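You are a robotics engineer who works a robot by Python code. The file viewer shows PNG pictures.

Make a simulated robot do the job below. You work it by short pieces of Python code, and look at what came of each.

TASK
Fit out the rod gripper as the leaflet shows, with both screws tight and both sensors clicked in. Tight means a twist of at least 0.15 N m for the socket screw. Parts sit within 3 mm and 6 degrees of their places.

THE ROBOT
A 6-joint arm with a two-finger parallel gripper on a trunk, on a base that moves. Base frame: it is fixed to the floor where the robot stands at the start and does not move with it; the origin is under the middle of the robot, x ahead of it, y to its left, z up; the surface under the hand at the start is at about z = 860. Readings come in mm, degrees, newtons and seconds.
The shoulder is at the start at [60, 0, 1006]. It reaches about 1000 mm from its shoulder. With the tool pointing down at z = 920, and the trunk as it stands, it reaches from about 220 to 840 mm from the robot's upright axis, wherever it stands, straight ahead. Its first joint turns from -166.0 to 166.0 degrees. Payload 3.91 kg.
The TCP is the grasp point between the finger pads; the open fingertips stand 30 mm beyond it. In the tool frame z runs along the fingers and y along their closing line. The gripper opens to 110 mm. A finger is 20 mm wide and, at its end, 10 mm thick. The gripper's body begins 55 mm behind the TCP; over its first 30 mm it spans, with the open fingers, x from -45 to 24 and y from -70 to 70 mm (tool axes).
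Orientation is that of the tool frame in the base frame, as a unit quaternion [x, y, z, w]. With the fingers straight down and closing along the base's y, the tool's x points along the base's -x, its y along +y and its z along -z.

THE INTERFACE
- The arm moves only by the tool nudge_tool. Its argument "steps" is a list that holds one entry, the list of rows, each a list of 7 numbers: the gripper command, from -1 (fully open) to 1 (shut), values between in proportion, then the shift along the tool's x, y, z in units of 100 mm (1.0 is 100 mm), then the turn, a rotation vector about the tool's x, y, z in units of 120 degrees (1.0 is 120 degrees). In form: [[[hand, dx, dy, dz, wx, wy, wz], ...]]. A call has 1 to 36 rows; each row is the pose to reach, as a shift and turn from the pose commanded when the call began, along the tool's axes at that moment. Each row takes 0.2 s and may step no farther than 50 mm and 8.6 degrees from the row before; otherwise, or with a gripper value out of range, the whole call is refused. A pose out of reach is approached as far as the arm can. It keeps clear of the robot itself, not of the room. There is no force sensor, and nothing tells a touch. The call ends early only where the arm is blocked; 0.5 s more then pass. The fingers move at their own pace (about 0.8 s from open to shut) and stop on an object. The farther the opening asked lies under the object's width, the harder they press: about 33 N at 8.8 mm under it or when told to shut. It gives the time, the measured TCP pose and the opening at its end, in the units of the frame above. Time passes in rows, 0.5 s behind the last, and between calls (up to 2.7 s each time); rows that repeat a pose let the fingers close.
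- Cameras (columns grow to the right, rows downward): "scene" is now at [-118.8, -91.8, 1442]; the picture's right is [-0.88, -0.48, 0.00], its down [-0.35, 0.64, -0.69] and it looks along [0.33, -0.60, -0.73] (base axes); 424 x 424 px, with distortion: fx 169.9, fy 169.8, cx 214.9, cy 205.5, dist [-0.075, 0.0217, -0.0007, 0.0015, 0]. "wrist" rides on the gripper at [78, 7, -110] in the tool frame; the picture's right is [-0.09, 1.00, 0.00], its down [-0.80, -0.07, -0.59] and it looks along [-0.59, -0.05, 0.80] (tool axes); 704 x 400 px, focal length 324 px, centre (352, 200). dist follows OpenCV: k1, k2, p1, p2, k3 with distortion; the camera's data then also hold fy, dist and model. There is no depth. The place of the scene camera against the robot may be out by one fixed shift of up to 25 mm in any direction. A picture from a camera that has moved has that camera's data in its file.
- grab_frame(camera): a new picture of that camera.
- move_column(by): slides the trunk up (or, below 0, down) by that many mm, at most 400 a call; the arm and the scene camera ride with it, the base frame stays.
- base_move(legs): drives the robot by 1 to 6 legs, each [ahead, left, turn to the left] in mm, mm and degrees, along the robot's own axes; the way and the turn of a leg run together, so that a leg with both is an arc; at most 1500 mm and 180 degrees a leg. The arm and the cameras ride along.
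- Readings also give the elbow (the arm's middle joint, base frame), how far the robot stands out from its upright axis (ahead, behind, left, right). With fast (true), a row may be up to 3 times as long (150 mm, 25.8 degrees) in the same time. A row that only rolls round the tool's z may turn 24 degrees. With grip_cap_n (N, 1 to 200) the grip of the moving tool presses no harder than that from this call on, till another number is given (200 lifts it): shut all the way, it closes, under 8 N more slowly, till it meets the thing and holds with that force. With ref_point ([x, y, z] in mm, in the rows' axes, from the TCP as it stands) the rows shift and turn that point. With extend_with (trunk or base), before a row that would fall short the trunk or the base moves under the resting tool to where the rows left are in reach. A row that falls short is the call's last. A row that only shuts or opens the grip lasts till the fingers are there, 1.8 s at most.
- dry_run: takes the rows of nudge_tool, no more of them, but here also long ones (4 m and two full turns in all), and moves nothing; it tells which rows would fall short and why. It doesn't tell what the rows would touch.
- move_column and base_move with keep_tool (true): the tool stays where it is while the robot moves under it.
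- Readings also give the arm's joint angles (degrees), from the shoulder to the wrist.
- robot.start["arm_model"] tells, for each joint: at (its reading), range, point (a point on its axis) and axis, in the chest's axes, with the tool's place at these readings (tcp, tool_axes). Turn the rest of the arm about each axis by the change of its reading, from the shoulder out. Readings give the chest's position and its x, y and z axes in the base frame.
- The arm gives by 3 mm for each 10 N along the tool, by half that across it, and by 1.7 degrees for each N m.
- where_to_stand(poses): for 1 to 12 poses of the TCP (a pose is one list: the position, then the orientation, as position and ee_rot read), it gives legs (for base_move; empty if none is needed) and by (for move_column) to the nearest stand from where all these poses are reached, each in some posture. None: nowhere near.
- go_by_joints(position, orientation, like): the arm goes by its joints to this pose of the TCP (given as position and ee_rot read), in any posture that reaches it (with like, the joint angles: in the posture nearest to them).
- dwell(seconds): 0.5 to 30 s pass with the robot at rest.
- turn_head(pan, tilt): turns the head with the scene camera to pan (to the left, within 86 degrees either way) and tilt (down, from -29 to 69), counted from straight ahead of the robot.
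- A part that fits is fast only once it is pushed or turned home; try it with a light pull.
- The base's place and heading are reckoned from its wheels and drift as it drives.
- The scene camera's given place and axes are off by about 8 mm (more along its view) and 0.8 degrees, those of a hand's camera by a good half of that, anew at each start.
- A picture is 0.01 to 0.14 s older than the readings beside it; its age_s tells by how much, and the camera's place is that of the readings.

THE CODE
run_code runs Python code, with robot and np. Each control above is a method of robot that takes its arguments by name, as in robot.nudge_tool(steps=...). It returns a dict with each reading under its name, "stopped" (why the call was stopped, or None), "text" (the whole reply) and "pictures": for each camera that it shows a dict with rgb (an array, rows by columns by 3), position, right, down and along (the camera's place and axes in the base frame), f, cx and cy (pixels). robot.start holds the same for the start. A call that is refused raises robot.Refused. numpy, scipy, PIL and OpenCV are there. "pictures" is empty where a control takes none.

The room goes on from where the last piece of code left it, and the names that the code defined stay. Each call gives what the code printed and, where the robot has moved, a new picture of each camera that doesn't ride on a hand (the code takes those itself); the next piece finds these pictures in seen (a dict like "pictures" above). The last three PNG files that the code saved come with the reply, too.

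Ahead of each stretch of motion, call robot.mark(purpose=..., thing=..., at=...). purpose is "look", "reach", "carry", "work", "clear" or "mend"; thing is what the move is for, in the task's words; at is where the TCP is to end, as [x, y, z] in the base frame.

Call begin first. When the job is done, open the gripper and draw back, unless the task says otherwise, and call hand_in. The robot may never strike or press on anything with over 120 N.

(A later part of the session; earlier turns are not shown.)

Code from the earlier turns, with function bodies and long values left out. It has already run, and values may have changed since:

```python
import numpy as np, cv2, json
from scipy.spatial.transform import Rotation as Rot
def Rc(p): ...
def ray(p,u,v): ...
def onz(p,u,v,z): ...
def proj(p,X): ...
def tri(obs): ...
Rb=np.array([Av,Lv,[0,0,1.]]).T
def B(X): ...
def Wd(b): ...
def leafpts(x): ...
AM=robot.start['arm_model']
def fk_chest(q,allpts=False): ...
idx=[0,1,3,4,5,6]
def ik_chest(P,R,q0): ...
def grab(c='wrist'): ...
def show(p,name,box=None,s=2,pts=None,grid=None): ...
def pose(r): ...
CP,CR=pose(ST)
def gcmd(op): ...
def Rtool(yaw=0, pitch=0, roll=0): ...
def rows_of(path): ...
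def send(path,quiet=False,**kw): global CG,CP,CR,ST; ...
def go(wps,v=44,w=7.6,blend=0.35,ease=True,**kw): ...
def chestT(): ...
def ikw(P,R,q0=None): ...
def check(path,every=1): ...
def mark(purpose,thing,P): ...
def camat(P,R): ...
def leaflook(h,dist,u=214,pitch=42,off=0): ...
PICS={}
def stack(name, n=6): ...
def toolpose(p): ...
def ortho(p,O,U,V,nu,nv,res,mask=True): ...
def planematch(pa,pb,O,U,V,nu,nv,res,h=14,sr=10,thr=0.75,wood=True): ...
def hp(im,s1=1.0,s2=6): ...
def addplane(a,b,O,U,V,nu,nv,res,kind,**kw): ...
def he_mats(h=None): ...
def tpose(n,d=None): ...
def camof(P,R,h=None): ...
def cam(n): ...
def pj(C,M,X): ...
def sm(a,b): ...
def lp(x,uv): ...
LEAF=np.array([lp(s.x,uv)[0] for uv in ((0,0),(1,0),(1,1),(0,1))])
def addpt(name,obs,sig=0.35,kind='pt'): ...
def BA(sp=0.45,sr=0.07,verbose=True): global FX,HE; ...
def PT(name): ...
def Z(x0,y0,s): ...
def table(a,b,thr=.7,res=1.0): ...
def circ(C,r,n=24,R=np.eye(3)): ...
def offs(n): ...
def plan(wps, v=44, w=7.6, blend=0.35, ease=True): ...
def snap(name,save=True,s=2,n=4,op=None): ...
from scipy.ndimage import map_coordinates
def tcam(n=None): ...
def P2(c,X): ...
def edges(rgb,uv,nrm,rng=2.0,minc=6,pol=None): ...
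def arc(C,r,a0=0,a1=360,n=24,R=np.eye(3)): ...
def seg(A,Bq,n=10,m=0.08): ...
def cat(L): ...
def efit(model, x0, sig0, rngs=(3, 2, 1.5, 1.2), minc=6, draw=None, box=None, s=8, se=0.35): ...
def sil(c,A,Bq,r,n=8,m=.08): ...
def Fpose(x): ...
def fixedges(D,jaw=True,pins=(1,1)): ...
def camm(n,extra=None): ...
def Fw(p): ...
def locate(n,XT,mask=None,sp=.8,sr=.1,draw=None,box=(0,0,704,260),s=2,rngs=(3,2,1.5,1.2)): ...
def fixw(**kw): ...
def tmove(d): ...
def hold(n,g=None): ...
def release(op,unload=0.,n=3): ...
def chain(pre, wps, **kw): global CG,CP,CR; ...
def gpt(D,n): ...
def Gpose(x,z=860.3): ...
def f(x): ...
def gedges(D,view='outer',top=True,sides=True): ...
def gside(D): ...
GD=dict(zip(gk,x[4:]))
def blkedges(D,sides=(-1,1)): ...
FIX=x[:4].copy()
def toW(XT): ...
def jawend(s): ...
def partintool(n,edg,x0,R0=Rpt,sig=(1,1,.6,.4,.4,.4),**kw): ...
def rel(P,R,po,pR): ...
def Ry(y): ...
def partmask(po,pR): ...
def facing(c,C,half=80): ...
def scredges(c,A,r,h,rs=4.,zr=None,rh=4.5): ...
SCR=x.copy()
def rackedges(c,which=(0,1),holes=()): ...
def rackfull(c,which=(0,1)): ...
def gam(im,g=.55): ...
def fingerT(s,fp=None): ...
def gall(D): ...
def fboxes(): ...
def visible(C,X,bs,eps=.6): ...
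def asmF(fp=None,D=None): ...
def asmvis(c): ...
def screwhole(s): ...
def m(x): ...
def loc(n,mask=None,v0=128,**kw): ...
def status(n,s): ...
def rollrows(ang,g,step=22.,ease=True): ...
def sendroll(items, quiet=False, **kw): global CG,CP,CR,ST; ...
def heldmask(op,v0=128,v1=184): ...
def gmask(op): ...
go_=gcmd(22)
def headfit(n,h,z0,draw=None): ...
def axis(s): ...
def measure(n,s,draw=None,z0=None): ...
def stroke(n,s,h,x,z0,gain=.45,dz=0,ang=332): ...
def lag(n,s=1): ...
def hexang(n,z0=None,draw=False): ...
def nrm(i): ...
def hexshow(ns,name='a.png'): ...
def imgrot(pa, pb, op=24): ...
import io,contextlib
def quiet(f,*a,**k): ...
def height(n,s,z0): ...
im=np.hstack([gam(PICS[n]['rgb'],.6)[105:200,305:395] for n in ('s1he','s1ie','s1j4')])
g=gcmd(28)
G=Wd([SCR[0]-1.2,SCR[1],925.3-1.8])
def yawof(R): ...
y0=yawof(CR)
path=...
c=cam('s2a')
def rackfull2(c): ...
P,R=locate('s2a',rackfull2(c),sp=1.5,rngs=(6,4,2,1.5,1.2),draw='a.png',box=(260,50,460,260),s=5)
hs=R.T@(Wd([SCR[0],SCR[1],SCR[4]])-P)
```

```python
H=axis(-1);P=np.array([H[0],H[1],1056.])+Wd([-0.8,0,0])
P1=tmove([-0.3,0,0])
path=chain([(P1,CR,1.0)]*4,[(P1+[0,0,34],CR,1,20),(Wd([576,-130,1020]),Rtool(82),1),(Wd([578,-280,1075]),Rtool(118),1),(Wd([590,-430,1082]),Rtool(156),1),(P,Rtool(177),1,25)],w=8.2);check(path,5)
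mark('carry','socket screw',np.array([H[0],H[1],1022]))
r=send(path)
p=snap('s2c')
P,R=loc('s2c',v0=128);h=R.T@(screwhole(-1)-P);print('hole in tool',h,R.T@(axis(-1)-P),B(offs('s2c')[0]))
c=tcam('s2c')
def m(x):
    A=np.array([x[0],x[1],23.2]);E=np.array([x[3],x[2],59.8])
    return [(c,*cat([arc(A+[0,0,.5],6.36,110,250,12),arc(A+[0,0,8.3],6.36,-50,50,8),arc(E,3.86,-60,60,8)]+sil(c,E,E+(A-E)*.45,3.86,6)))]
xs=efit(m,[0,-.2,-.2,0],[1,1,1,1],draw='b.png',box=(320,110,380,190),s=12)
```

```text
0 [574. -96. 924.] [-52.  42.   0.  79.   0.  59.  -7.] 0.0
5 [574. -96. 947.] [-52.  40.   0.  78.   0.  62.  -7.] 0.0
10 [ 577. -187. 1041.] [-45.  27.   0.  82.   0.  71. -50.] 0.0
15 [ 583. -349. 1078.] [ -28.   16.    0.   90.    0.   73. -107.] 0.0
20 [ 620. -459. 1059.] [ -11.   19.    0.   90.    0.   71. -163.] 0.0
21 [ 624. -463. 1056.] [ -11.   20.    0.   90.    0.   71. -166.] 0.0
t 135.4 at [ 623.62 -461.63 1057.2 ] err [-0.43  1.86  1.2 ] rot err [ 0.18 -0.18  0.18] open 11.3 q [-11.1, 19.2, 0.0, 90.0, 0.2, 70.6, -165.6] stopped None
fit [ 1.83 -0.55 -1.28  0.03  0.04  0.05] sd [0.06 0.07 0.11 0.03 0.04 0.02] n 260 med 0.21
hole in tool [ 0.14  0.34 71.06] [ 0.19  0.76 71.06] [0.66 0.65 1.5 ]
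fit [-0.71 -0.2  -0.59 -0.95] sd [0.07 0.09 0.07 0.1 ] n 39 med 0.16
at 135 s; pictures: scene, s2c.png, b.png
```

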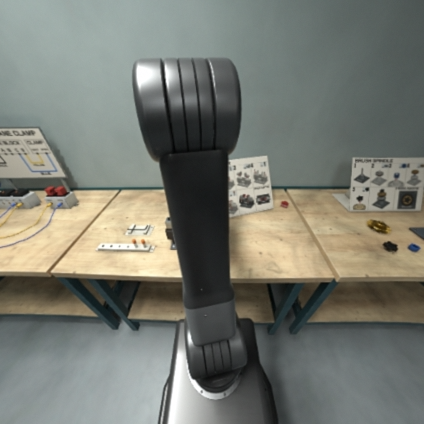

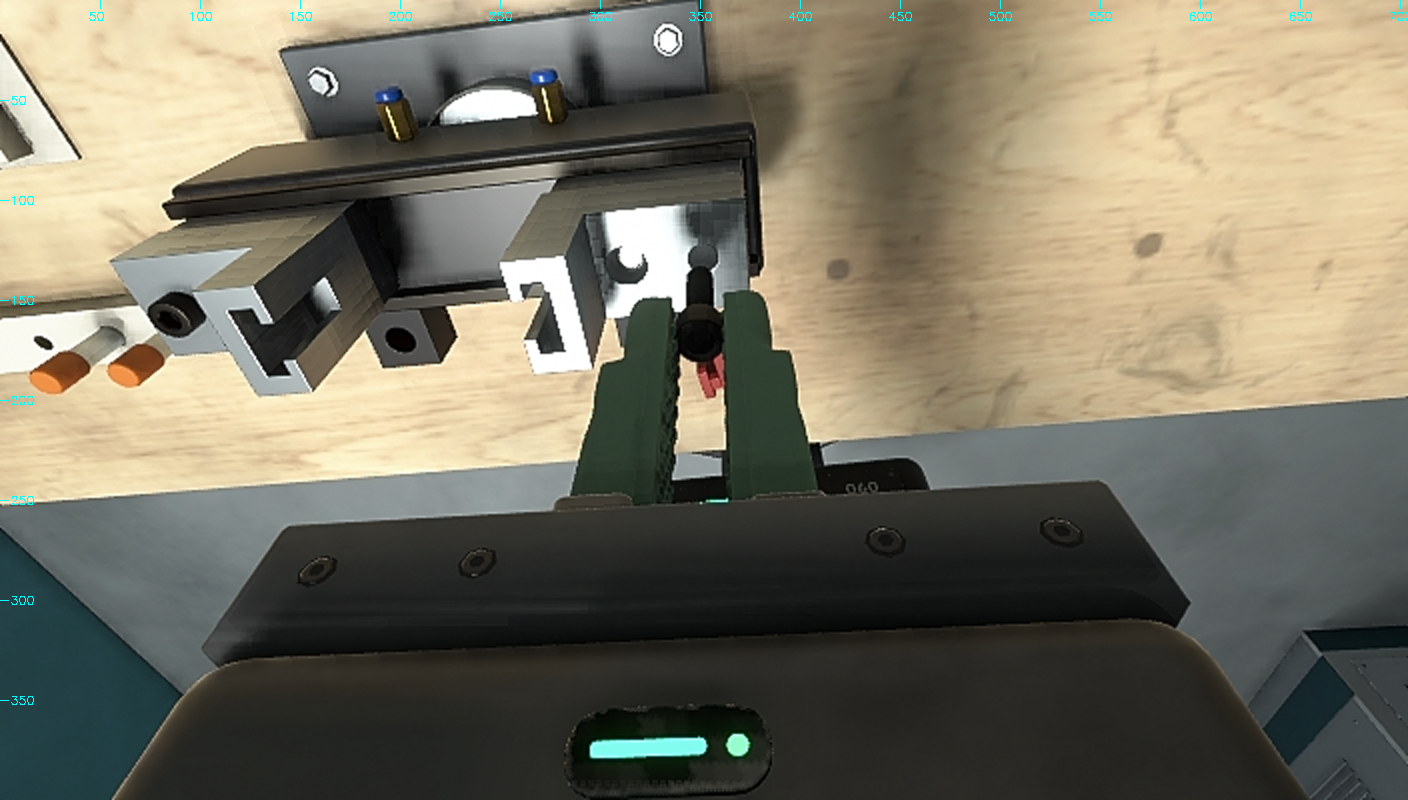

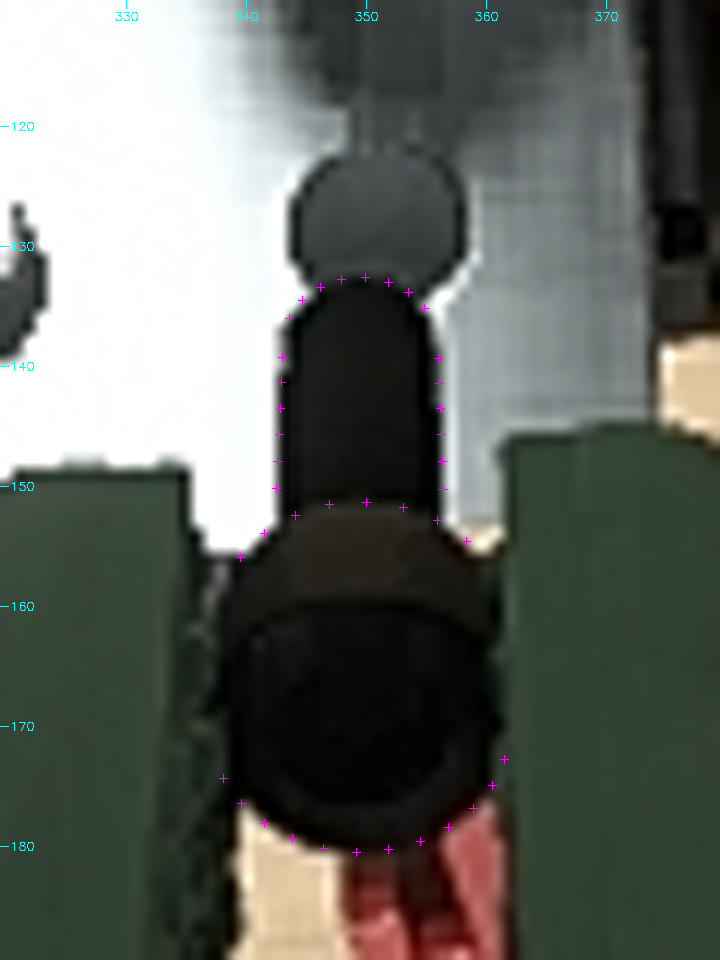

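```python
P1=tmove([0.9,0.85,0])
r=go([(P1+[0,0,-7],CR,1,4),(P1+[0,0,-16],CR,1,3.5),(P1+[0,0,-36.8],CR,1,7)],ease=False)
p=snap('s2d',save=False);P,R=loc('s2d',v0=143);h=R.T@(axis(-1)-P);print(h,B(offs('s2d')[0]))
assert h[2]<38.5
mark('work','socket screw',CP+[0,0,-1])
r=sendroll(rollrows(332,1.0,step=20))
p=snap('s2e',save=False)
r=sendroll([(None,0,go_)]*3+[([0,0,1.0],0,go_)]+rollrows(-332,go_,step=23.5))
p=snap('s2f',save=False,op=22);h,x=measure('s2f',-1,draw='a.png',z0=12.2)
```

```text
t 137.4 at [ 624.3  -464.64 1022.6 ] err [-0.6  -0.26  3.4 ] rot err [ 0.18 -0.18  0.18] open 11.3 q [-11.0, 21.8, 0.0, 93.0, 0.1, 64.9, -165.7] stopped None
fit [ 1.04 -2.17 -0.44  0.11  0.03  0.13] sd [0.04 0.08 0.1  0.03 0.04 0.02] n 237 med 0.21
[-1.02 -0.05 35.4 ] [0.95 0.77 2.63]
t 141.4 at [ 624.82 -464.49 1020.7 ] err [-0.08 -0.11  1.5 ] rot err [ 0.16 -0.04 -0.07] open 11.3 q [-11.1, 22.0, 0.0, 93.0, 0.1, 64.9, 166.5] stopped None
t 146.2 at [ 625.22 -463.54 1018.6 ] err [0.33 0.84 0.4 ] rot err [ 0.14 -0.08  0.18] open 22.2 q [-11.1, 22.1, 0.0, 93.3, 0.0, 64.6, -165.8] stopped None
fit [ 0.92  0.49 -0.77  0.14  0.01  0.1 ] sd [0.04 0.07 0.09 0.03 0.04 0.02] n 222 med 0.23
axis in tool [-0.45  0.5  31.96] off [0.5  1.39 0.19] rot [-0.04  0.15  0.27]
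fit [-0.43  0.51 20.33] sd [0.1  0.05 0.18] n 30 med 0.07
head top above finger 11.62794479439722
at 146 s; pictures: scene, a.png
```

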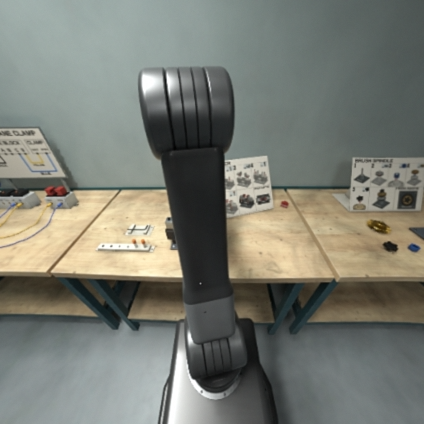

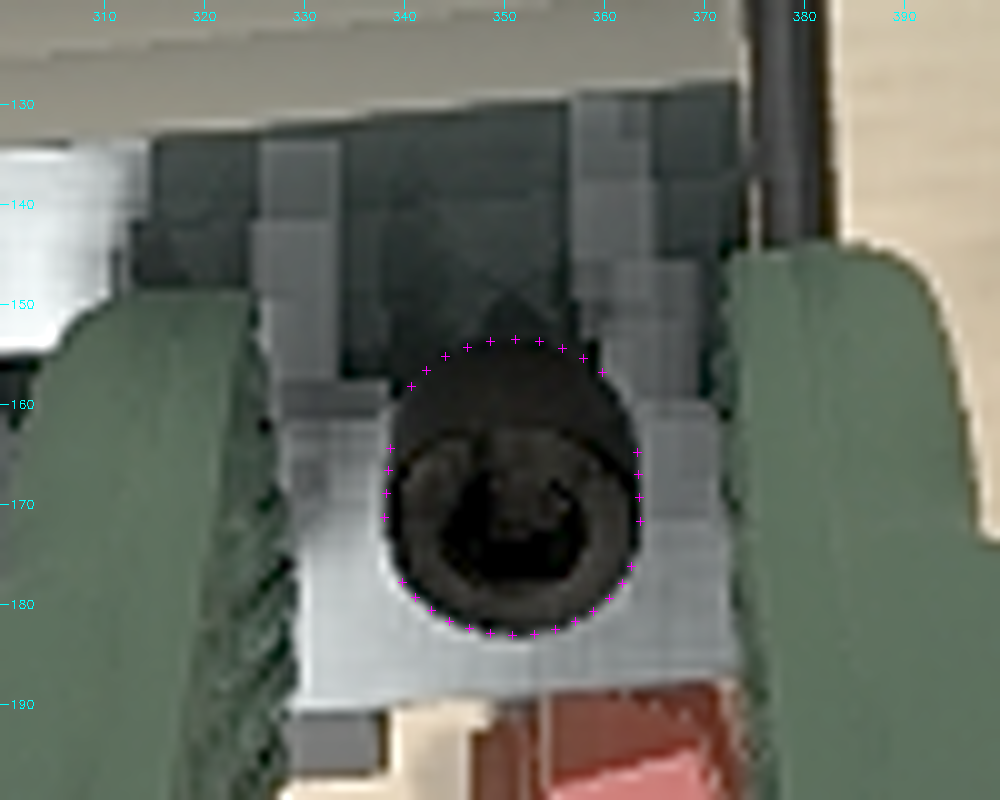

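```python
for n,z0 in (('s2g',10.5),('s2h',9.4),('s2i',8.3)):
    h,x=stroke(n,-1,h,x,z0,gain=.4)
    if h is None or h[2]<30.6: break
for n,z0 in (('s2e',11.6),('s2ge',10.5),('s2he',9.4),('s2ie',8.3)):
    if n in PICS: height(n,-1,z0);lag(n,-1)
```

```text
t 151.1 at [ 623.91 -463.8  1018.5 ] err [-0.99  0.58  0.3 ] rot err [-0.12  0.2  -0.07] open 12.3 q [-11.0, 22.2, 0.0, 93.2, 0.0, 64.8, 166.5] stopped None
t 155.7 at [ 623.4  -464.45 1019.2 ] err [-1.5  -0.07  1.  ] rot err [ 0.03 -0.11  0.07] open 22.1 q [-11.0, 22.1, 0.0, 93.2, 0.1, 64.7, -165.9] stopped None
fit [ 0.84  1.12 -1.47  0.21  0.04  0.03] sd [0.04 0.07 0.09 0.03 0.04 0.02] n 226 med 0.22
axis in tool [-0.43 -0.34 32.08] off [0.48 0.55 0.31] rot [-0.01  0.23  0.22]
fit [-0.42 -0.38 21.57] sd [0.1  0.05 0.18] n 31 med 0.1
head top above finger 10.513753365896033
t 160.6 at [ 622.27 -463.8  1018.2 ] err [-2.63  0.58  0.  ] rot err [ 0.04  0.16 -0.19] open 11.4 q [-11.0, 22.3, 0.0, 93.1, 0.1, 64.8, 166.5] stopped None
t 165.0 at [ 624.03 -462.82 1018.3 ] err [-0.86  1.56  0.1 ] rot err [0.11 0.03 0.18] open 21.6 q [-11.0, 22.2, 0.0, 93.0, 0.2, 64.9, -166.0] stopped None
fit [ 0.71 -0.71 -0.45  0.17  0.02  0.08] sd [0.04 0.07 0.09 0.03 0.04 0.02] n 222 med 0.22
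axis in tool [-0.62  0.47 32.35] off [0.8  1.29 0.58] rot [0.07 0.37 0.29]
fit [-0.62  0.48 22.93] sd [0.1  0.05 0.18] n 32 med 0.11
head top above finger 9.418857136364114
t 170.2 at [ 622.99 -463.75 1017.5 ] err [-1.65  0.81 -0.7 ] rot err [ 0.1   0.06 -0.19] open 12.1 q [-11.0, 22.2, 0.0, 93.3, 0.0, 64.5, 166.5] stopped None
t 174.6 at [ 623.44 -463.53 1019.9 ] err [-1.2   1.03  1.7 ] rot err [-0.11 -0.03  0.32] open 21.8 q [-11.0, 22.0, 0.0, 93.2, -0.1, 64.7, -165.8] stopped None
fit [ 0.94 -0.97 -1.26  0.12  0.07  0.05] sd [0.04 0.07 0.09 0.03 0.04 0.02] n 225 med 0.21
axis in tool [-0.29 -0.36 32.97] off [0.55 0.79 1.2 ] rot [-0.15  0.12  0.31]
fit [-0.29 -0.37 24.69] sd [0.1  0.05 0.19] n 32 med 0.11
head top above finger 8.272973621741663
s2e [11.81 11.11]
fit [ 1.25 -0.64  0.08  0.15  0.13  0.22] sd [0.04 0.05 0.08 0.03 0.03 0.02] n 222 med 0.24
s2e axis [-0.85 -0.1  34.15] off [0.81 1.18 1.38] rot [-0.02  0.08  0.09] raw -0.13
s2ge [10.78 10.63]
fit [ 1.76 -0.86 -0.05  0.19  0.14  0.12] sd [0.04 0.05 0.08 0.03 0.03 0.02] n 218 med 0.21
s2ge axis [-0.11 -0.19 31.49] off [ 0.31  0.88 -0.28] rot [-0.19  0.33  0.05] raw -0.07
s2he [9.6  9.37]
fit [ 0.56  0.97 -0.97  0.13  0.01 -0.02] sd [0.04 0.05 0.08 0.03 0.03 0.02] n 217 med 0.26
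s2he axis [-0.3  -0.22 31.51] off [ 0.49  0.89 -0.25] rot [-0.12  0.32 -0.06] raw -0.04
s2ie [8.39 8.38]
fit [0.41 0.51 0.3  0.02 0.08 0.06] sd [0.04 0.05 0.08 0.03 0.03 0.02] n 218 med 0.23
s2ie axis [-0.43 -0.17 30.88] off [ 0.77  1.16 -0.89] rot [-0.11  0.2  -0.01] raw -0.07
at 175 s; pictures: scene, s2g.png, s2h.png, s2i.png
```

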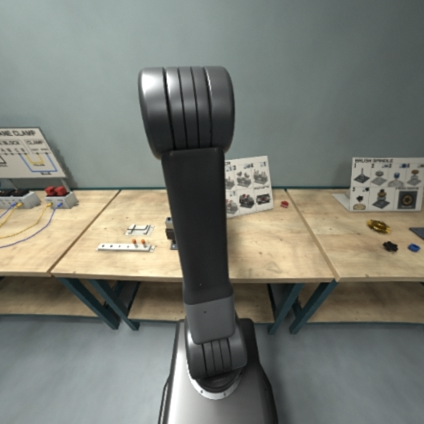

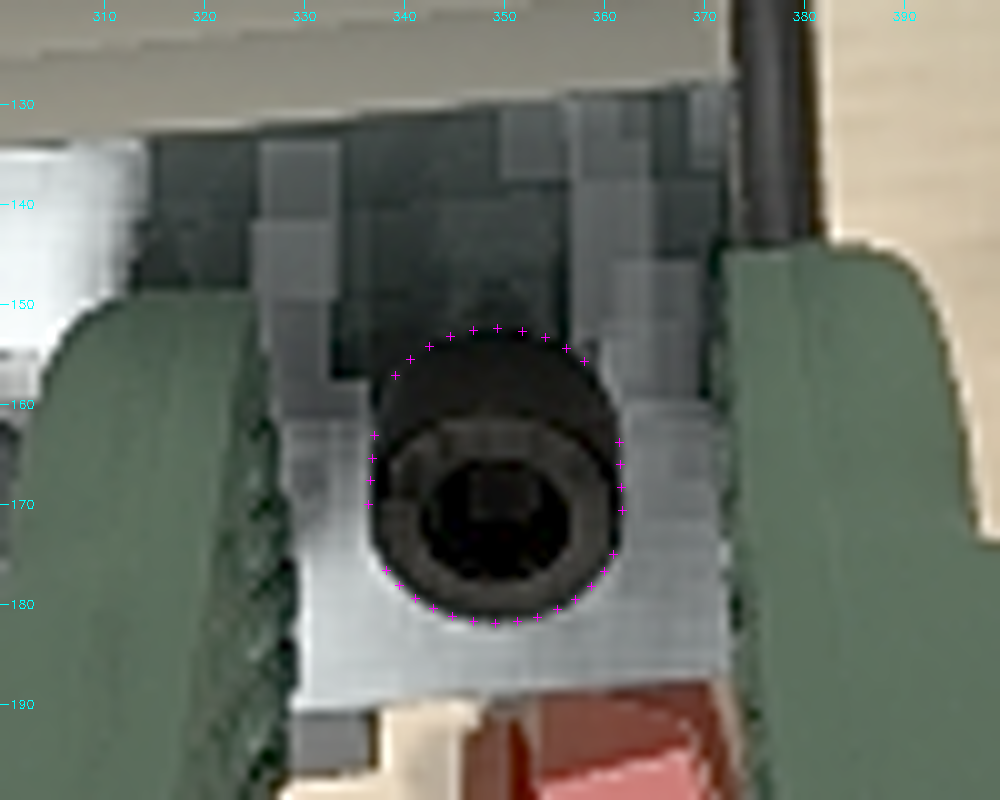

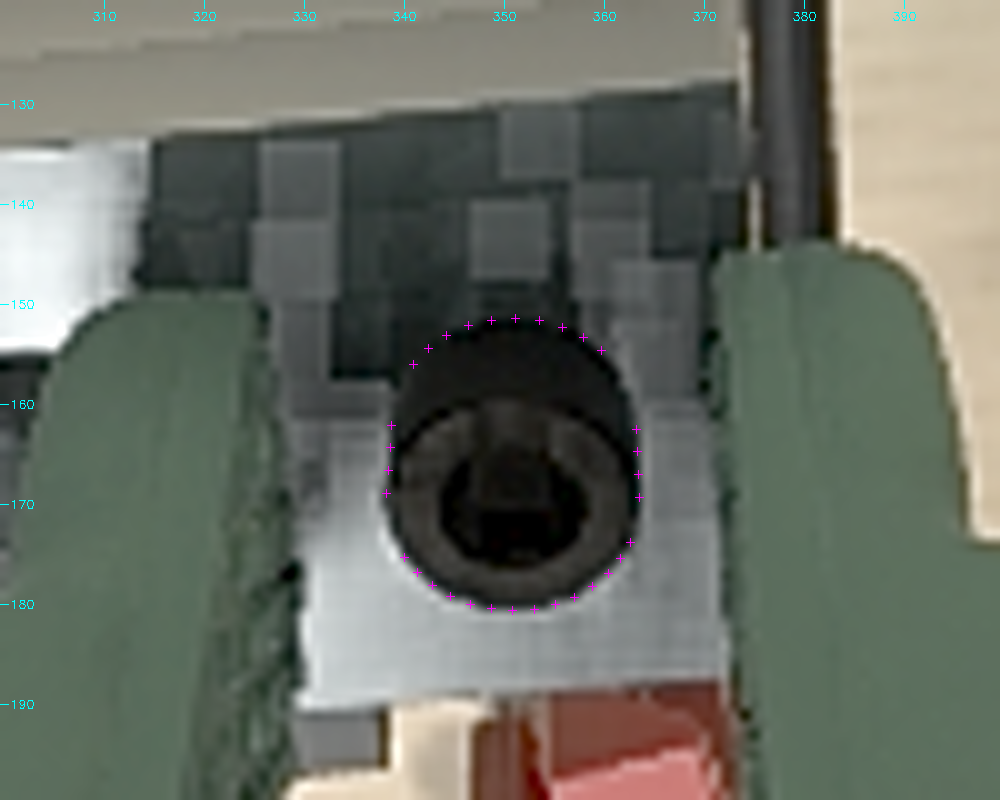

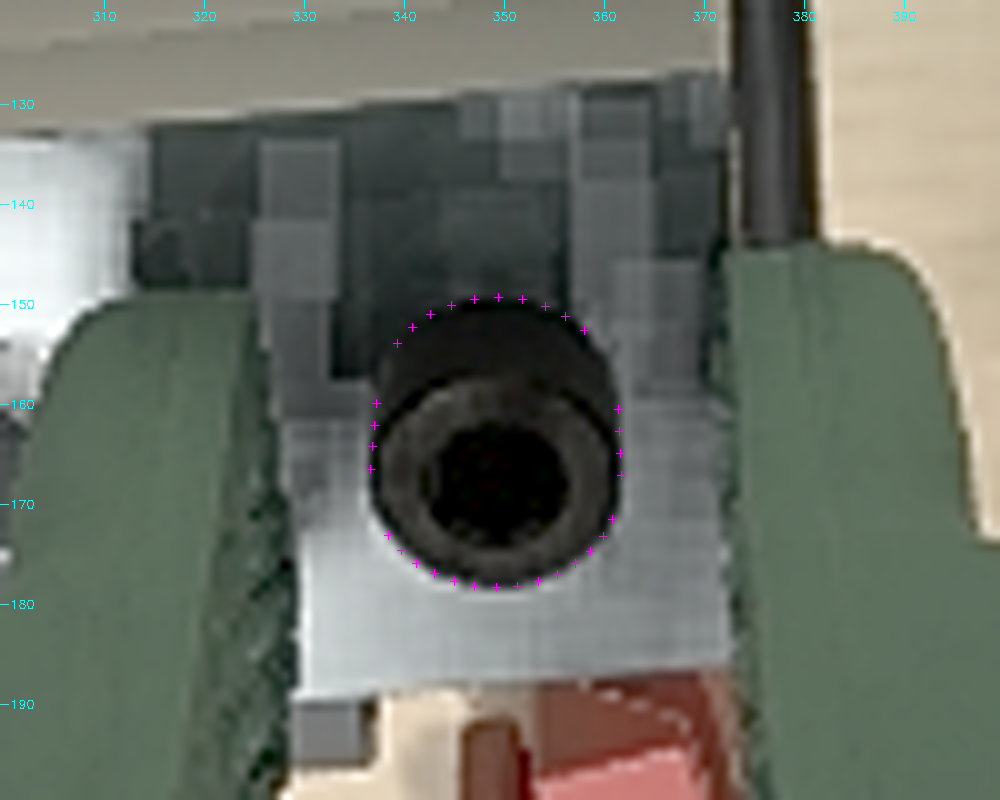

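```python
r=sendroll([([-.1,-.1,0.9],0,1.0)]+[(None,0,1.0)]*2+rollrows(332,1.0,step=22))
q0=grab()
p=snap('s2je',save=False,n=6);lag('s2je',-1);height('s2je',-1,7.9)
for n in PICS: PICS[n]['name']=n
imgrot(PICS['s2je'],q0)
for n in ('s2ge','s2he','s2ie'): imgrot(PICS['s2je'],PICS[n])
```

```text
t 179.5 at [ 623.13 -463.77 1017.6 ] err [-1.42  0.68  0.3 ] rot err [0.35 0.08 0.16] open 11.6 q [-10.8, 22.2, 0.0, 93.2, 0.4, 64.5, 165.9] stopped None
fit [0.43 0.82 0.59 0.16 0.15 0.09] sd [0.04 0.05 0.08 0.03 0.03 0.02] n 218 med 0.25
s2je axis [-0.49 -0.11 31.25] off [0.89 0.97 0.38] rot [0.19 0.18 0.21] raw 0.13
s2je [8.01 8.23]
moved [-30.22 -31.88 -59.86] turned [-5.56  2.57  5.04] n 9 med 1.105589507836671
moved [-0.32 -0.06  0.57] turned [-0.34  0.08 -0.17] n 21 med 0.12035344862306374
moved [-0.52 -0.5  -0.54] turned [-0.32  0.17 -0.25] n 20 med 0.2222060186818311
moved [ 0.04 -0.04 -0.24] turned [-0.26  0.02 -0.21] n 21 med 0.1161077988824104
at 179 s; pictures: scene
```

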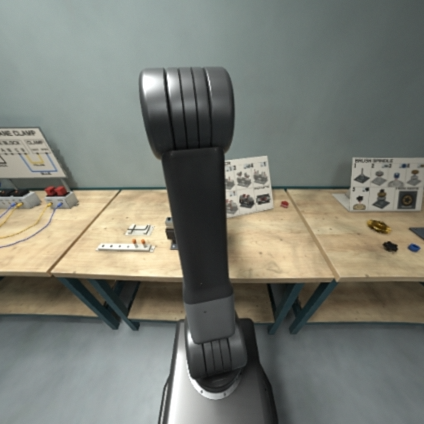

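```python
show(gam(PICS['s2a']['rgb'],.6),'a.png',box=(85,105,285,265),s=7,grid=10)
zf=Z(540,115,9);zr=Z(335,155,10);zp=Z(490,80,7);zs=Z(80,0,6)
def t3(name,obs):
    X,e=tri([(cam(n),*uv) for n,uv in obs]);print(name,B(X),np.abs(e).max());return X
k1=t3('rest1 near R',[('fix1',zf(455,235)),('rack1',zr(238,268)),('pin1d',zp(386,222))])
k2=t3('rest1 near L',[('fix1',zf(580,222)),('rack1',zr(387,259)),('pin1d',zp(511,214))])
k3=t3('rest1 far R',[('fix1',zf(289,645)),('rack1',zr(262,697)),('pin1d',zp(265,631))])
k4=t3('rest2 near R',[('fix1',zf(1147,199)),('rack1',zr(1003,229)),('pin1d',zp(1050,187)),('s1a',zs(675,811))])
k5=t3('rest2 near L',[('fix1',zf(1270,187)),('rack1',zr(1155,225)),('pin1d',zp(1178,180)),('s1a',zs(732,957))])
k6=t3('rest2 far R',[('fix1',zf(917,614)),('rack1',zr(960,670)),('pin1d',zp(853,606)),('s1a',zs(57,845))])
k7=t3('plate near R',[('fix1',zf(243,152)),('rack1',zr(70,158)),('pin1d',zp(193,147))])
k8=t3('long end',[('fix1',zf(1288,320)),('rack1',zr(1186,366)),('pin1d',zp(1186,308)),('s1a',zs(570,1022))])
k9=t3('short end',[('fix1',zf(396,582)),('rack1',zr(323,632)),('pin1d',zp(354,567))])
print(np.abs(q0['rgb'].astype(float)-PICS['s2je']['rgb']).mean(),q0['age_s'],q0['position']-PICS['s2je']['position'])
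```

```text
rest1 near R [ 664.31 -150.59  877.03] 0.2
rest1 near L [ 665.04 -134.91  875.65] 0.5
rest1 far R [ 722.91 -152.06  877.89] 0.3
rest2 near R [666.46 -70.8  876.8 ] 0.1
rest2 near L [667.53 -54.76 875.37] 0.6
rest2 far R [725.47 -72.12 877.35] 0.6
plate near R [ 659.35 -168.35  860.83] 0.2
long end [681.29 -52.3  882.58] 0.7
short end [ 711.27 -144.41  881.31] 0.2
8.522568655303031 0.036 [0. 0. 0.]
at 179 s; pictures: a.png
```

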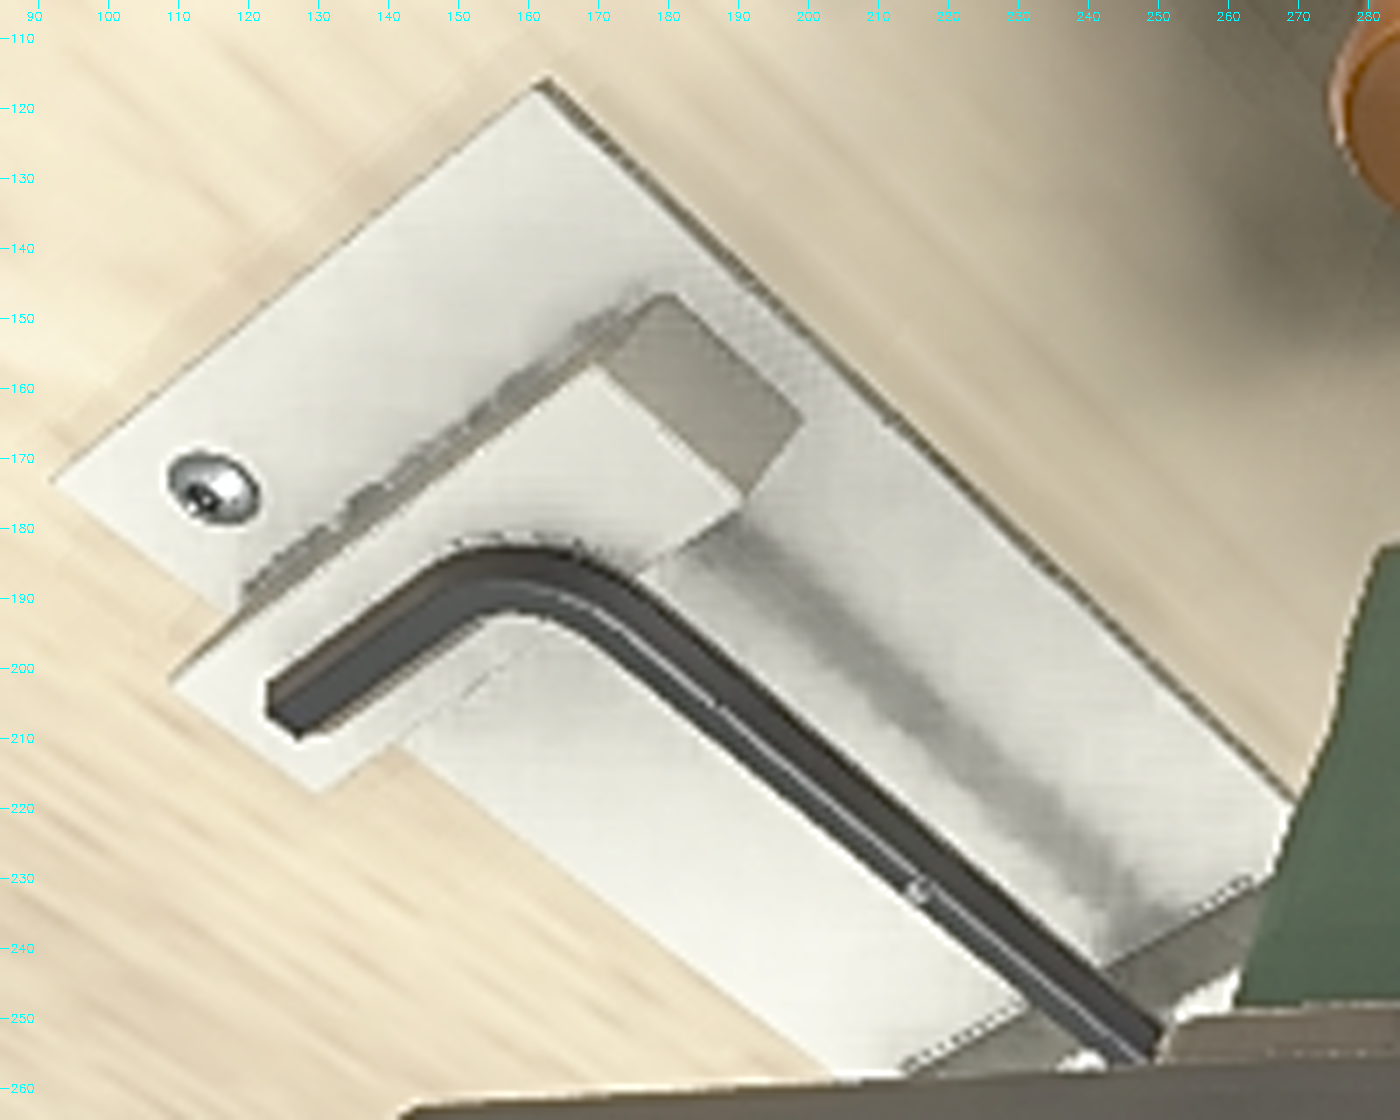

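```python
# key frame: origin at the corner of the two axes, x along the long arm, y along the short arm, z = x cross y
KD_=dict(L=91.5,S=32.,rb=10.,af=6.)
def keyedges(C,D,xr=None,ends=True,bend=True):
    # C camera position in the key frame
    r=D['af']/np.sqrt(3);ang=np.radians(np.arange(6)*60.);L=[]
    def sil2(Pc,t,n):
        V=Pc+r*(np.cos(ang)[:,None]*n+np.sin(ang)[:,None]*np.array([0,0,1.]))
        v=Pc-C;w=np.cross(t,v);w/=np.linalg.norm(w);v=v-t*(v@t)
        a=((V-C)@w)/((V-C)@v);return V,a.argmin(),a.argmax()
    for (x0,x1) in (xr or [(D['rb']+1,D['L']-1)]):
        V,i,j=sil2(np.array([(x0+x1)/2,0,0]),np.array([1.,0,0]),np.array([0,1.,0]))
        for k in (i,j): L.append(seg([x0,*V[k,1:]],[x1,*V[k,1:]],max(3,int((x1-x0)/4)),.02))
    V,i,j=sil2(np.array([0,D['S']*.7,0]),np.array([0,1.,0]),np.array([1.,0,0]))
    for k in (i,j): L.append(seg([V[k,0],D['rb']+1,V[k,2]],[V[k,0],D['S']-1,V[k,2]],8,.02))
    if bend:
        for b in np.radians([15,30,45,60,75]):
            n=np.array([np.sin(b),np.cos(b),0]);Pc=np.array([D['rb'],D['rb'],0])-D['rb']*n;t=np.array([np.cos(b),-np.sin(b),0])
            V,i,j=sil2(Pc,t,n)
            L.append((V[[i,j]],np.array([t,t])))
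    if ends:
        for t,n,E in ((np.array([0,1.,0]),np.array([1.,0,0]),np.array([0,D['S'],0])),(np.array([1.,0,0]),np.array([0,1.,0]),np.array([D['L'],0,0]))):
            V=E+r*(np.cos(ang)[:,None]*n+np.sin(ang)[:,None]*np.array([0,0,1.]));endvis=(C-E)@t>0
            for k in range(6):
                m_=(V[k]+V[(k+1)%6])/2;fv=(C-m_)@(m_-E)>0
                if fv!=endvis: L.append(seg(V[k],V[(k+1)%6],2,.3))
    return cat(L)
def Kpose(x):
    Rz=Rb@Rot.from_euler('z',x[3],degrees=True).as_matrix()
    return Wd(x[:3]),Rz@np.array([[0,1,0],[1,0,0],[0,0,-1.]]).T
cs=[camm(n) for n in ('s2a','s1a','pin1d','fix1','rack1','pin1a')]
x0=np.array([679.3,-143.8,880,-1.6,91.5,32,10,6])
C0=[Kpose(x0)[1].T@(c['position']-Kpose(x0)[0]) for c in cs]
def m(x):
    o,R=Kpose(x);D=dict(L=x[4],S=x[5],rb=x[6],af=x[7]);out=[]
    for c,C in zip(cs,C0):
        X,T=keyedges(C,D,xr=[(13,88)]);out.append((c,X@R.T+o,T@R.T))
    return out
x=efit(m,x0,[2,2,2,2,3,3,2,.3],rngs=(3,2,1.5,1.2),draw='a.png',box=(85,105,285,265),s=7)
KEY=x[:4].copy();KD_=dict(L=x[4],S=x[5],rb=x[6],af=x[7])
```

```text
fit [ 679.39 -143.48  881.08   -1.69   91.44   32.49   10.38    5.75] sd [0.08 0.04 0.08 0.06 0.1  0.14 0.21 0.03] n 322 med 0.15
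at 179 s; pictures: a.png
```

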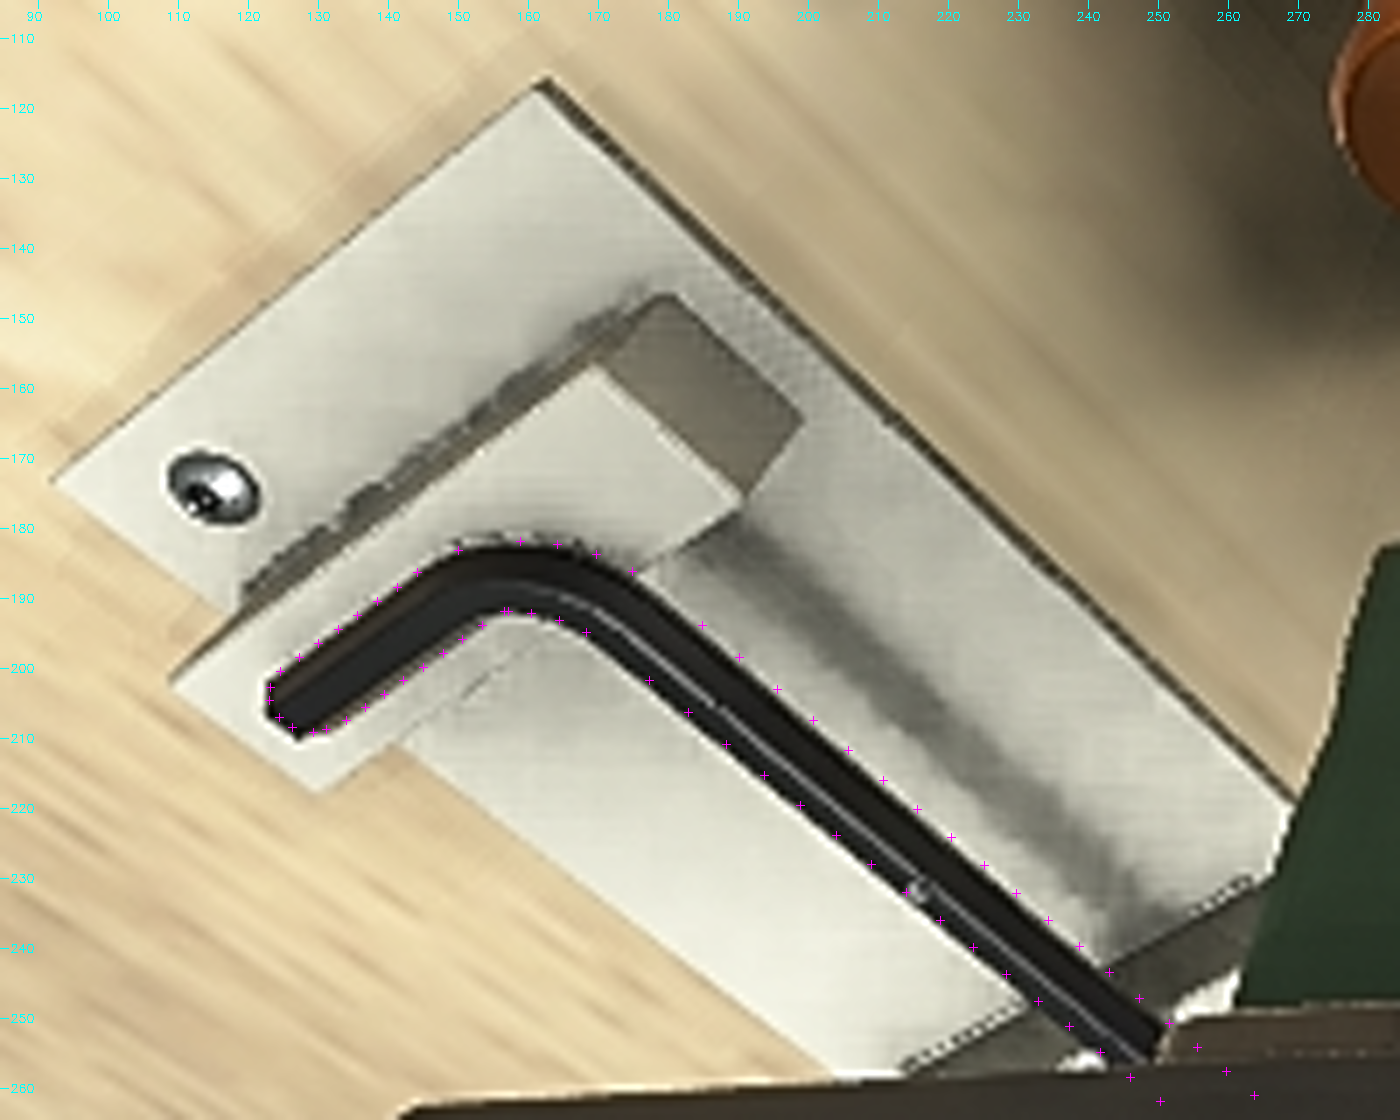

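```python
def boxpts(x0,x1,y0,y1,z0,z1,st=6):
    g=[np.linspace(a,b,max(2,int(np.ceil((b-a)/st))+1)) for a,b in ((x0,x1),(y0,y1),(z0,z1))]
    P=np.stack(np.meshgrid(*g,indexing='ij'),-1).reshape(-1,3)
    k=np.zeros(len(P),bool)
    for i in range(3): k|=(P[:,i]==g[i][0])|(P[:,i]==g[i][-1])
    return P[k]
def handpts(op):
    f=[]
    for s in (-1,1):
        for t,z0,z1 in ((10,8,30),(16,-55,8)):
            P=boxpts(-10,10,op/2,op/2+t,z0,z1,5);P[:,1]*=s;f.append(P)
    t=np.linspace(0,2*np.pi,24,endpoint=False)
    wr=np.vstack([np.c_[52*np.cos(t),52*np.sin(t),np.full(24,z)] for z in np.arange(-140,-270,-20)])
    return dict(fing=np.vstack(f),body=boxpts(-45,24,-70,70,-85,-55,10),back=boxpts(-50,45,-72,72,-140,-85,12),cam=boxpts(45,108,-35,52,-150,-98,12),wrist=wr)
def obox(c,half,yaw): return (Wd(c),np.array(half,float),Rb@Rot.from_euler('z',yaw,degrees=True).as_matrix())
def obstacles():
    o,RF=Fpose(FIX);O={}
    for i,(a,b) in enumerate(fboxes()): O['fix%d'%i]=(o+RF@((a+b)/2),(b-a)/2,RF)
    O['plate']=(o+RF@[0,0,-97],np.array([66,88,6.]),RF);O['ports']=(o+RF@[42,0,-45],np.array([14,42,8.]),RF)
    O['table']=obox([750,-360,840],[320,900,20],0)
    O['kplate']=obox([695,-103,861.5],[35,66,1.5],-1.7);O['rest1']=obox([694,-143.5,869],[30,8,9],-1.7);O['rest2']=obox([696.5,-63.3,869],[30,8,9],-1.7)
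    O['rack']=obox([576,-76,869],[16,120,9],-1.7)
    for i,l in enumerate((-176.4,-136.3)): O['sens%d'%i]=obox([573.5,l,891],[8.5,8.5,31],0)
    O['red1']=obox([515,-455,876],[24,24,16],0)
    u=(LEAF[1]-LEAF[0]);v=LEAF[3]-LEAF[0];U=u/np.linalg.norm(u);V=v/np.linalg.norm(v)
    O['leaf']=(LEAF.mean(0),np.array([np.linalg.norm(u)/2+3,np.linalg.norm(v)/2+3,4]),np.array([U,V,np.cross(U,V)]).T)
    return O
OBS=obstacles()
def bdist(X,b):
    q=np.abs((X-b[0])@b[2])-b[1];return np.linalg.norm(np.maximum(q,0),axis=1)+np.minimum(q.max(1),0)
_hp={}
def clear(P,R,op,q=None,extra=None,skip=()):
    k=round(op)
    if k not in _hp: _hp[k]=handpts(op)
    parts={n:X@R.T+P for n,X in _hp[k].items()}
    if extra is not None: parts['held']=extra@R.T+P
    out={}
    for n,X in parts.items(): out[n]=min((round(float(bdist(X,b).min()),1),m) for m,b in OBS.items() if m not in skip)
    if q is not None:
        c,A=chestT();_,_,pts=fk_chest(q,True);pts=[c+A@p for p in pts]
        ax=pts[4]+(pts[5]-pts[4])@(A@fk_axis(q))*(A@fk_axis(q))
        X=np.vstack([np.linspace(pts[3],pts[4],5),np.linspace(pts[4],ax,8),np.linspace(ax,pts[5],3),np.linspace(pts[1],pts[3],8)[2:]])
        out['arm']=min((round(float(bdist(X,b).min())-55,1),m) for m,b in OBS.items() if m not in skip)
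    return out
def fk_axis(q):
    R=np.eye(3)
    for i in (0,1,3):
        ax=np.array(AM['axis'][i]);R=R@Rot.from_rotvec(ax/np.linalg.norm(ax)*np.radians(q[i]-AM['at'][i])).as_matrix()
    a=R@np.array(AM['axis'][4]);return a/np.linalg.norm(a)
def gripK(psi,d=40,zg=22,phi=30):
    ps,ph=np.radians(psi),np.radians(phi);ex=np.array([1.,0,0]);n=np.array([0,np.sin(ph),np.cos(ph)])
    z=np.cos(ps)*n-np.sin(ps)*ex;x=-np.cos(ps)*ex-np.sin(ps)*n
    R=np.array([x,np.cross(z,x),z]).T
    return ex*d-z*zg,R   # tool pose in the key frame
ZS=FIX[2]+GD['hb']+8.0
def keyat(s,th,tipz):
    ex=Wd([np.cos(np.radians(th)),np.sin(np.radians(th)),0]);ey=np.array([0,0,-1.]);R=np.array([ex,ey,np.cross(ex,ey)]).T
    A=axis(s);return np.array([A[0],A[1],tipz+KD_['S']]),R
def toolfor(K,G): return K[0]+K[1]@G[0],K[1]@G[1]
def iks(P,R):
    out=[]
    for j4,j5 in ((0,60),(90,80),(-90,80),(150,60),(-150,60),(0,-60),(90,-80),(-90,-80)):
        for j6 in (-100,100):
            q,e=ikw(P,R,[-20,30,0,90,j4,j5,j6])
            if e<.5 and not any(np.abs(q-o).max()<1 for o in out): out.append(q)
    return out
for psi in (0,20,35):
    G=gripK(psi);P,R=toolfor(Kpose(KEY),G)
    print('psi',psi,'pick',[q.round(0).tolist() for q in iks(P,R)],clear(P,R,16))
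    for s,ths in ((1,(220,200,170,140,110,60,30,0)),(-1,(330,300,270,240,210,180,150))):
        for th in ths:
            P,R=toolfor(keyat(s,th,ZS-4),G);qs=iks(P,R);cl=clear(P,R,6,qs[0] if qs else None)
            print('  ',s,th,[q[idx].round(0).astype(int).tolist() for q in qs],min(cl.items(),key=lambda t:t[1]),cl['body'])
```

```text
psi 0 pick [[-51.0, 47.0, 0.0, 89.0, -46.0, 34.0, -1.0], [-40.0, 46.0, 0.0, 77.0, 148.0, -39.0, 154.0]] {'fing': (2.2, 'kplate'), 'body': (3.2, 'sens1'), 'back': (15.8, 'sens1'), 'cam': (37.0, 'sens0'), 'wrist': (76.2, 'sens1')}
   1 220 [[-53, 30, 108, -60, 76, -131], [-45, 28, 92, 119, -79, 29]] ('fing', (7.2, 'fix11')) (76.9, 'fix7')
   1 200 [[-53, 37, 95, -46, 91, -128], [-43, 35, 81, 127, -95, 34]] ('fing', (16.8, 'fix11')) (78.2, 'fix7')
   1 170 [[-48, 46, 75, -29, 112, -119]] ('fing', (24.5, 'fix7')) (78.8, 'sens0')
   1 140 [] ('fing', (22.5, 'fix7')) (78.7, 'fix7')
   1 110 [] ('fing', (25.1, 'fix7')) (76.6, 'fix7')
   1 60 [[-6, 53, 63, -145, -114, 126]] ('wrist', (-2.0, 'leaf')) (64.3, 'fix8')
   1 30 [[-8, 43, 66, 54, 98, -28], [1, 45, 80, -131, -94, 135]] ('fing', (22.5, 'fix7')) (43.9, 'fix10')
   1 0 [[-2, 33, 83, 64, 75, -22], [4, 36, 100, -114, -72, 138]] ('back', (0.4, 'fix4')) (1.7, 'fix4')
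   -1 330 [[22, 26, 94, 67, 69, -24], [29, 29, 112, -109, -66, 134]] ('fing', (23.0, 'fix0')) (81.7, 'fix0')
   -1 300 [[21, 15, 109, 82, 43, -20], [19, 19, 128, -72, -43, 127]] ('fing', (24.3, 'fix0')) (77.3, 'fix0')
   -1 270 [[-8, 8, 124, 33, -14, 62], [14, 8, 120, 121, 13, -38]] ('fing', (26.9, 'fix0')) (79.5, 'fix0')
   -1 240 [[-13, 13, 135, -115, 41, -124], [-18, 10, 116, 96, -40, 21]] ('fing', (25.0, 'fix0')) (64.7, 'fix1')
   -1 210 [[-34, 23, 122, -68, 68, -129], [-25, 20, 104, 114, -71, 29]] ('fing', (22.6, 'fix0')) (43.9, 'fix2')
   -1 180 [[-35, 33, 103, -45, 90, -125], [-24, 31, 89, 128, -94, 37]] ('back', (0.1, 'fix11')) (2.1, 'fix11')
   -1 150 [[-29, 42, 84, -28, 108, -116], [-17, 40, 74, 141, -112, 49]] ('body', (-3.1, 'fix11')) (-3.1, 'fix11')
psi 20 pick [[-55.0, 54.0, 0.0, 75.0, -42.0, 60.0, -3.0], [-45.0, 53.0, 0.0, 64.0, 141.0, -65.0, 161.0]] {'fing': (-0.4, 'kplate'), 'body': (17.4, 'rack'), 'back': (32.7, 'sens1'), 'cam': (50.0, 'sens1'), 'wrist': (96.2, 'sens1')}
   1 220 [[-50, 24, 123, -83, 60, -117], [-46, 21, 104, 106, -62, 38]] ('fing', (7.8, 'fix11')) (89.1, 'fix7')
   1 200 [[-56, 31, 110, -62, 76, -118], [-47, 28, 93, 117, -80, 41]] ('fing', (19.2, 'fix11')) (84.9, 'sens0')
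   1 170 [[-54, 41, 88, -42, 99, -115], [-44, 40, 75, 129, -103, 48]] ('fing', (25.1, 'fix7')) (72.7, 'sens0')
   1 140 [] ('fing', (23.9, 'fix7')) (72.0, 'sens0')
   1 110 [] ('fing', (26.4, 'fix7')) (87.9, 'fix7')
   1 60 [] ('fing', (24.8, 'fix7')) (85.7, 'fix8')
   1 30 [[-3, 53, 64, -142, -112, 140]] ('wrist', (-1.4, 'leaf')) (66.9, 'fix10')
   1 0 [[-4, 42, 70, 57, 95, -17], [4, 44, 84, -128, -91, 146]] ('back', (20.5, 'fix1')) (33.0, 'fix4')
   -1 330 [[21, 35, 82, 59, 88, -19], [29, 37, 98, -125, -84, 143]] ('fing', (23.9, 'fix0')) (96.1, 'fix0')
   -1 300 [[25, 24, 99, 71, 66, -15], [31, 27, 118, -102, -64, 141]] ('fing', (26.0, 'fix0')) (89.8, 'fix0')
   -1 270 [[23, 12, 115, 90, 39, -14], [14, 16, 133, -56, -40, 130]] ('fing', (27.3, 'fix0')) (88.5, 'fix0')
   -1 240 [[-12, 6, 124, 60, -19, 52], [15, 7, 130, 160, 19, -64]] ('fing', (25.1, 'fix0')) (86.3, 'fix1')
   -1 210 [[-25, 16, 134, -99, 52, -113], [-25, 12, 115, 99, -52, 38]] ('fing', (24.3, 'fix0')) (67.2, 'fix2')
   -1 180 [[-38, 27, 117, -61, 76, -115], [-29, 24, 100, 117, -79, 44]] ('back', (20.8, 'fix11')) (33.6, 'fix12')
   -1 150 [[-35, 37, 96, -41, 97, -111], [-24, 35, 83, 130, -101, 52]] ('body', (-3.1, 'fix8')) (-3.1, 'fix8')
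psi 35 pick [[-57.0, 61.0, 0.0, 64.0, -41.0, 79.0, -5.0], [-48.0, 60.0, 0.0, 53.0, 137.0, -84.0, 161.0]] {'fing': (-1.4, 'kplate'), 'body': (8.9, 'rack'), 'back': (18.2, 'rack'), 'cam': (65.6, 'sens1'), 'wrist': (81.4, 'rack')}
   1 220 [[-41, 20, 131, -112, 51, -100], [-46, 17, 112, 90, -50, 50]] ('fing', (7.1, 'fix11')) (87.1, 'fix13')
   1 200 [[-54, 27, 121, -80, 67, -107], [-50, 24, 102, 105, -69, 50]] ('fing', (18.7, 'fix11')) (91.0, 'sens0')
   1 170 [[-57, 38, 98, -53, 90, -109], [-48, 36, 83, 121, -94, 53]] ('fing', (26.3, 'fix7')) (70.0, 'sens0')
   1 140 [[-51, 49, 75, -37, 112, -104]] ('fing', (25.1, 'fix7')) (59.2, 'sens0')
   1 110 [] ('fing', (28.0, 'fix7')) (91.8, 'sens1')
   1 60 [] ('fing', (25.7, 'fix7')) (96.4, 'fix7')
   1 30 [] ('wrist', (-2.3, 'leaf')) (70.0, 'leaf')
   1 0 [[-6, 49, 60, 55, 110, -14], [2, 51, 73, -134, -105, 149]] ('fing', (24.6, 'fix8')) (46.7, 'leaf')
   -1 330 [[19, 42, 73, 56, 102, -16], [28, 44, 87, -132, -98, 146]] ('fing', (25.1, 'fix0')) (99.9, 'fix0')
   -1 300 [[26, 31, 91, 67, 81, -13], [33, 33, 109, -114, -78, 146]] ('fing', (27.7, 'fix0')) (98.2, 'fix0')
   -1 270 [[29, 19, 109, 83, 58, -13], [28, 22, 129, -82, -58, 140]] ('fing', (28.5, 'fix0')) (94.6, 'fix0')
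   -1 240 [[-5, 11, 136, -7, -32, 112], [22, 8, 124, 117, 31, -26]] ('fing', (26.0, 'fix0')) (94.0, 'fix6')
   -1 210 [[-6, 12, 140, -141, 42, -91], [-24, 9, 123, 79, -41, 55]] ('fing', (25.6, 'fix0')) (82.0, 'fix1')
   -1 180 [[-37, 23, 127, -79, 68, -104], [-32, 20, 108, 106, -70, 53]] ('fing', (25.3, 'fix1')) (53.9, 'fix11')
   -1 150 [[-39, 34, 106, -52, 89, -105], [-29, 32, 90, 121, -93, 56]] ('body', (-1.9, 'fix11')) (-1.9, 'fix11')
at 179 s; pictures: none, as the robot has not moved
```

```python
mark('clear','socket screw',CP+[0,0,25])
r=sendroll([(None,0,go_)]*3)
def snapf(name,n=30,**kw):
    p=snap(name,save=False,n=1,**kw)
    p['f32']=np.mean([grab()['rgb'].astype(np.float32) for i in range(n)],0);p['rgb']=np.clip(p['f32'].round(),0,255).astype(np.uint8);p['name']=name;return p
p=snapf('s2k',op=22);lag('s2k',-1);imgrot(PICS['s2je'],p)
def topview(n,s,N=201,res=.07,z=8.0,img=None):
    c=cam(n);t=(np.arange(N)-N//2)*res;a,b=np.meshgrid(t,t)
    X=axis(s)+[0,0,z]+np.stack([-b,-a,0*a],-1)@Rb.T
    g=(PICS[n].get('f32',PICS[n]['rgb']).astype(float)).mean(2)
    uv=P2(c,X);return map_coordinates(g,[uv[...,1],uv[...,0]],order=3)
def nrm2(i,q=97):
    N=len(i);yy,xx=np.mgrid[:N,:N]-N//2;k=np.hypot(xx,yy)<N*.36
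    lo,hi=np.percentile(i[k],[1,q]);return 255*np.clip((i-lo)/(hi-lo+1e-6),0,1)**.7
show(np.hstack([nrm2(topview('s2k',-1)),nrm2(topview('s2je',-1))])[...,None].repeat(3,2),'a.png',s=3)
show(np.clip(p['f32']*4,0,255),'b.png',box=(325,140,375,190),s=16)
```

```text
t 180.6 at [ 622.34 -466.52 1017.3 ] err [-2.2  -2.07  0.  ] rot err [0.29 0.18 0.04] open 21.5 q [-10.8, 22.2, 0.0, 93.3, 0.3, 64.4, 166.0] stopped None
fit [ 2.53 -0.34 -1.24  0.1   0.06  0.02] sd [0.04 0.05 0.08 0.03 0.04 0.02] n 212 med 0.25
s2k axis [ 0.13 -1.   30.83] off [ 0.68 -0.08 -0.04] rot [0.15 0.14 0.03] raw 0.01
moved [ 0.08 -1.   -0.18] turned [ 0.03  0.01 -0.23] n 21 med 0.06189990143833768
at 181 s; pictures: scene, a.png, b.png
```

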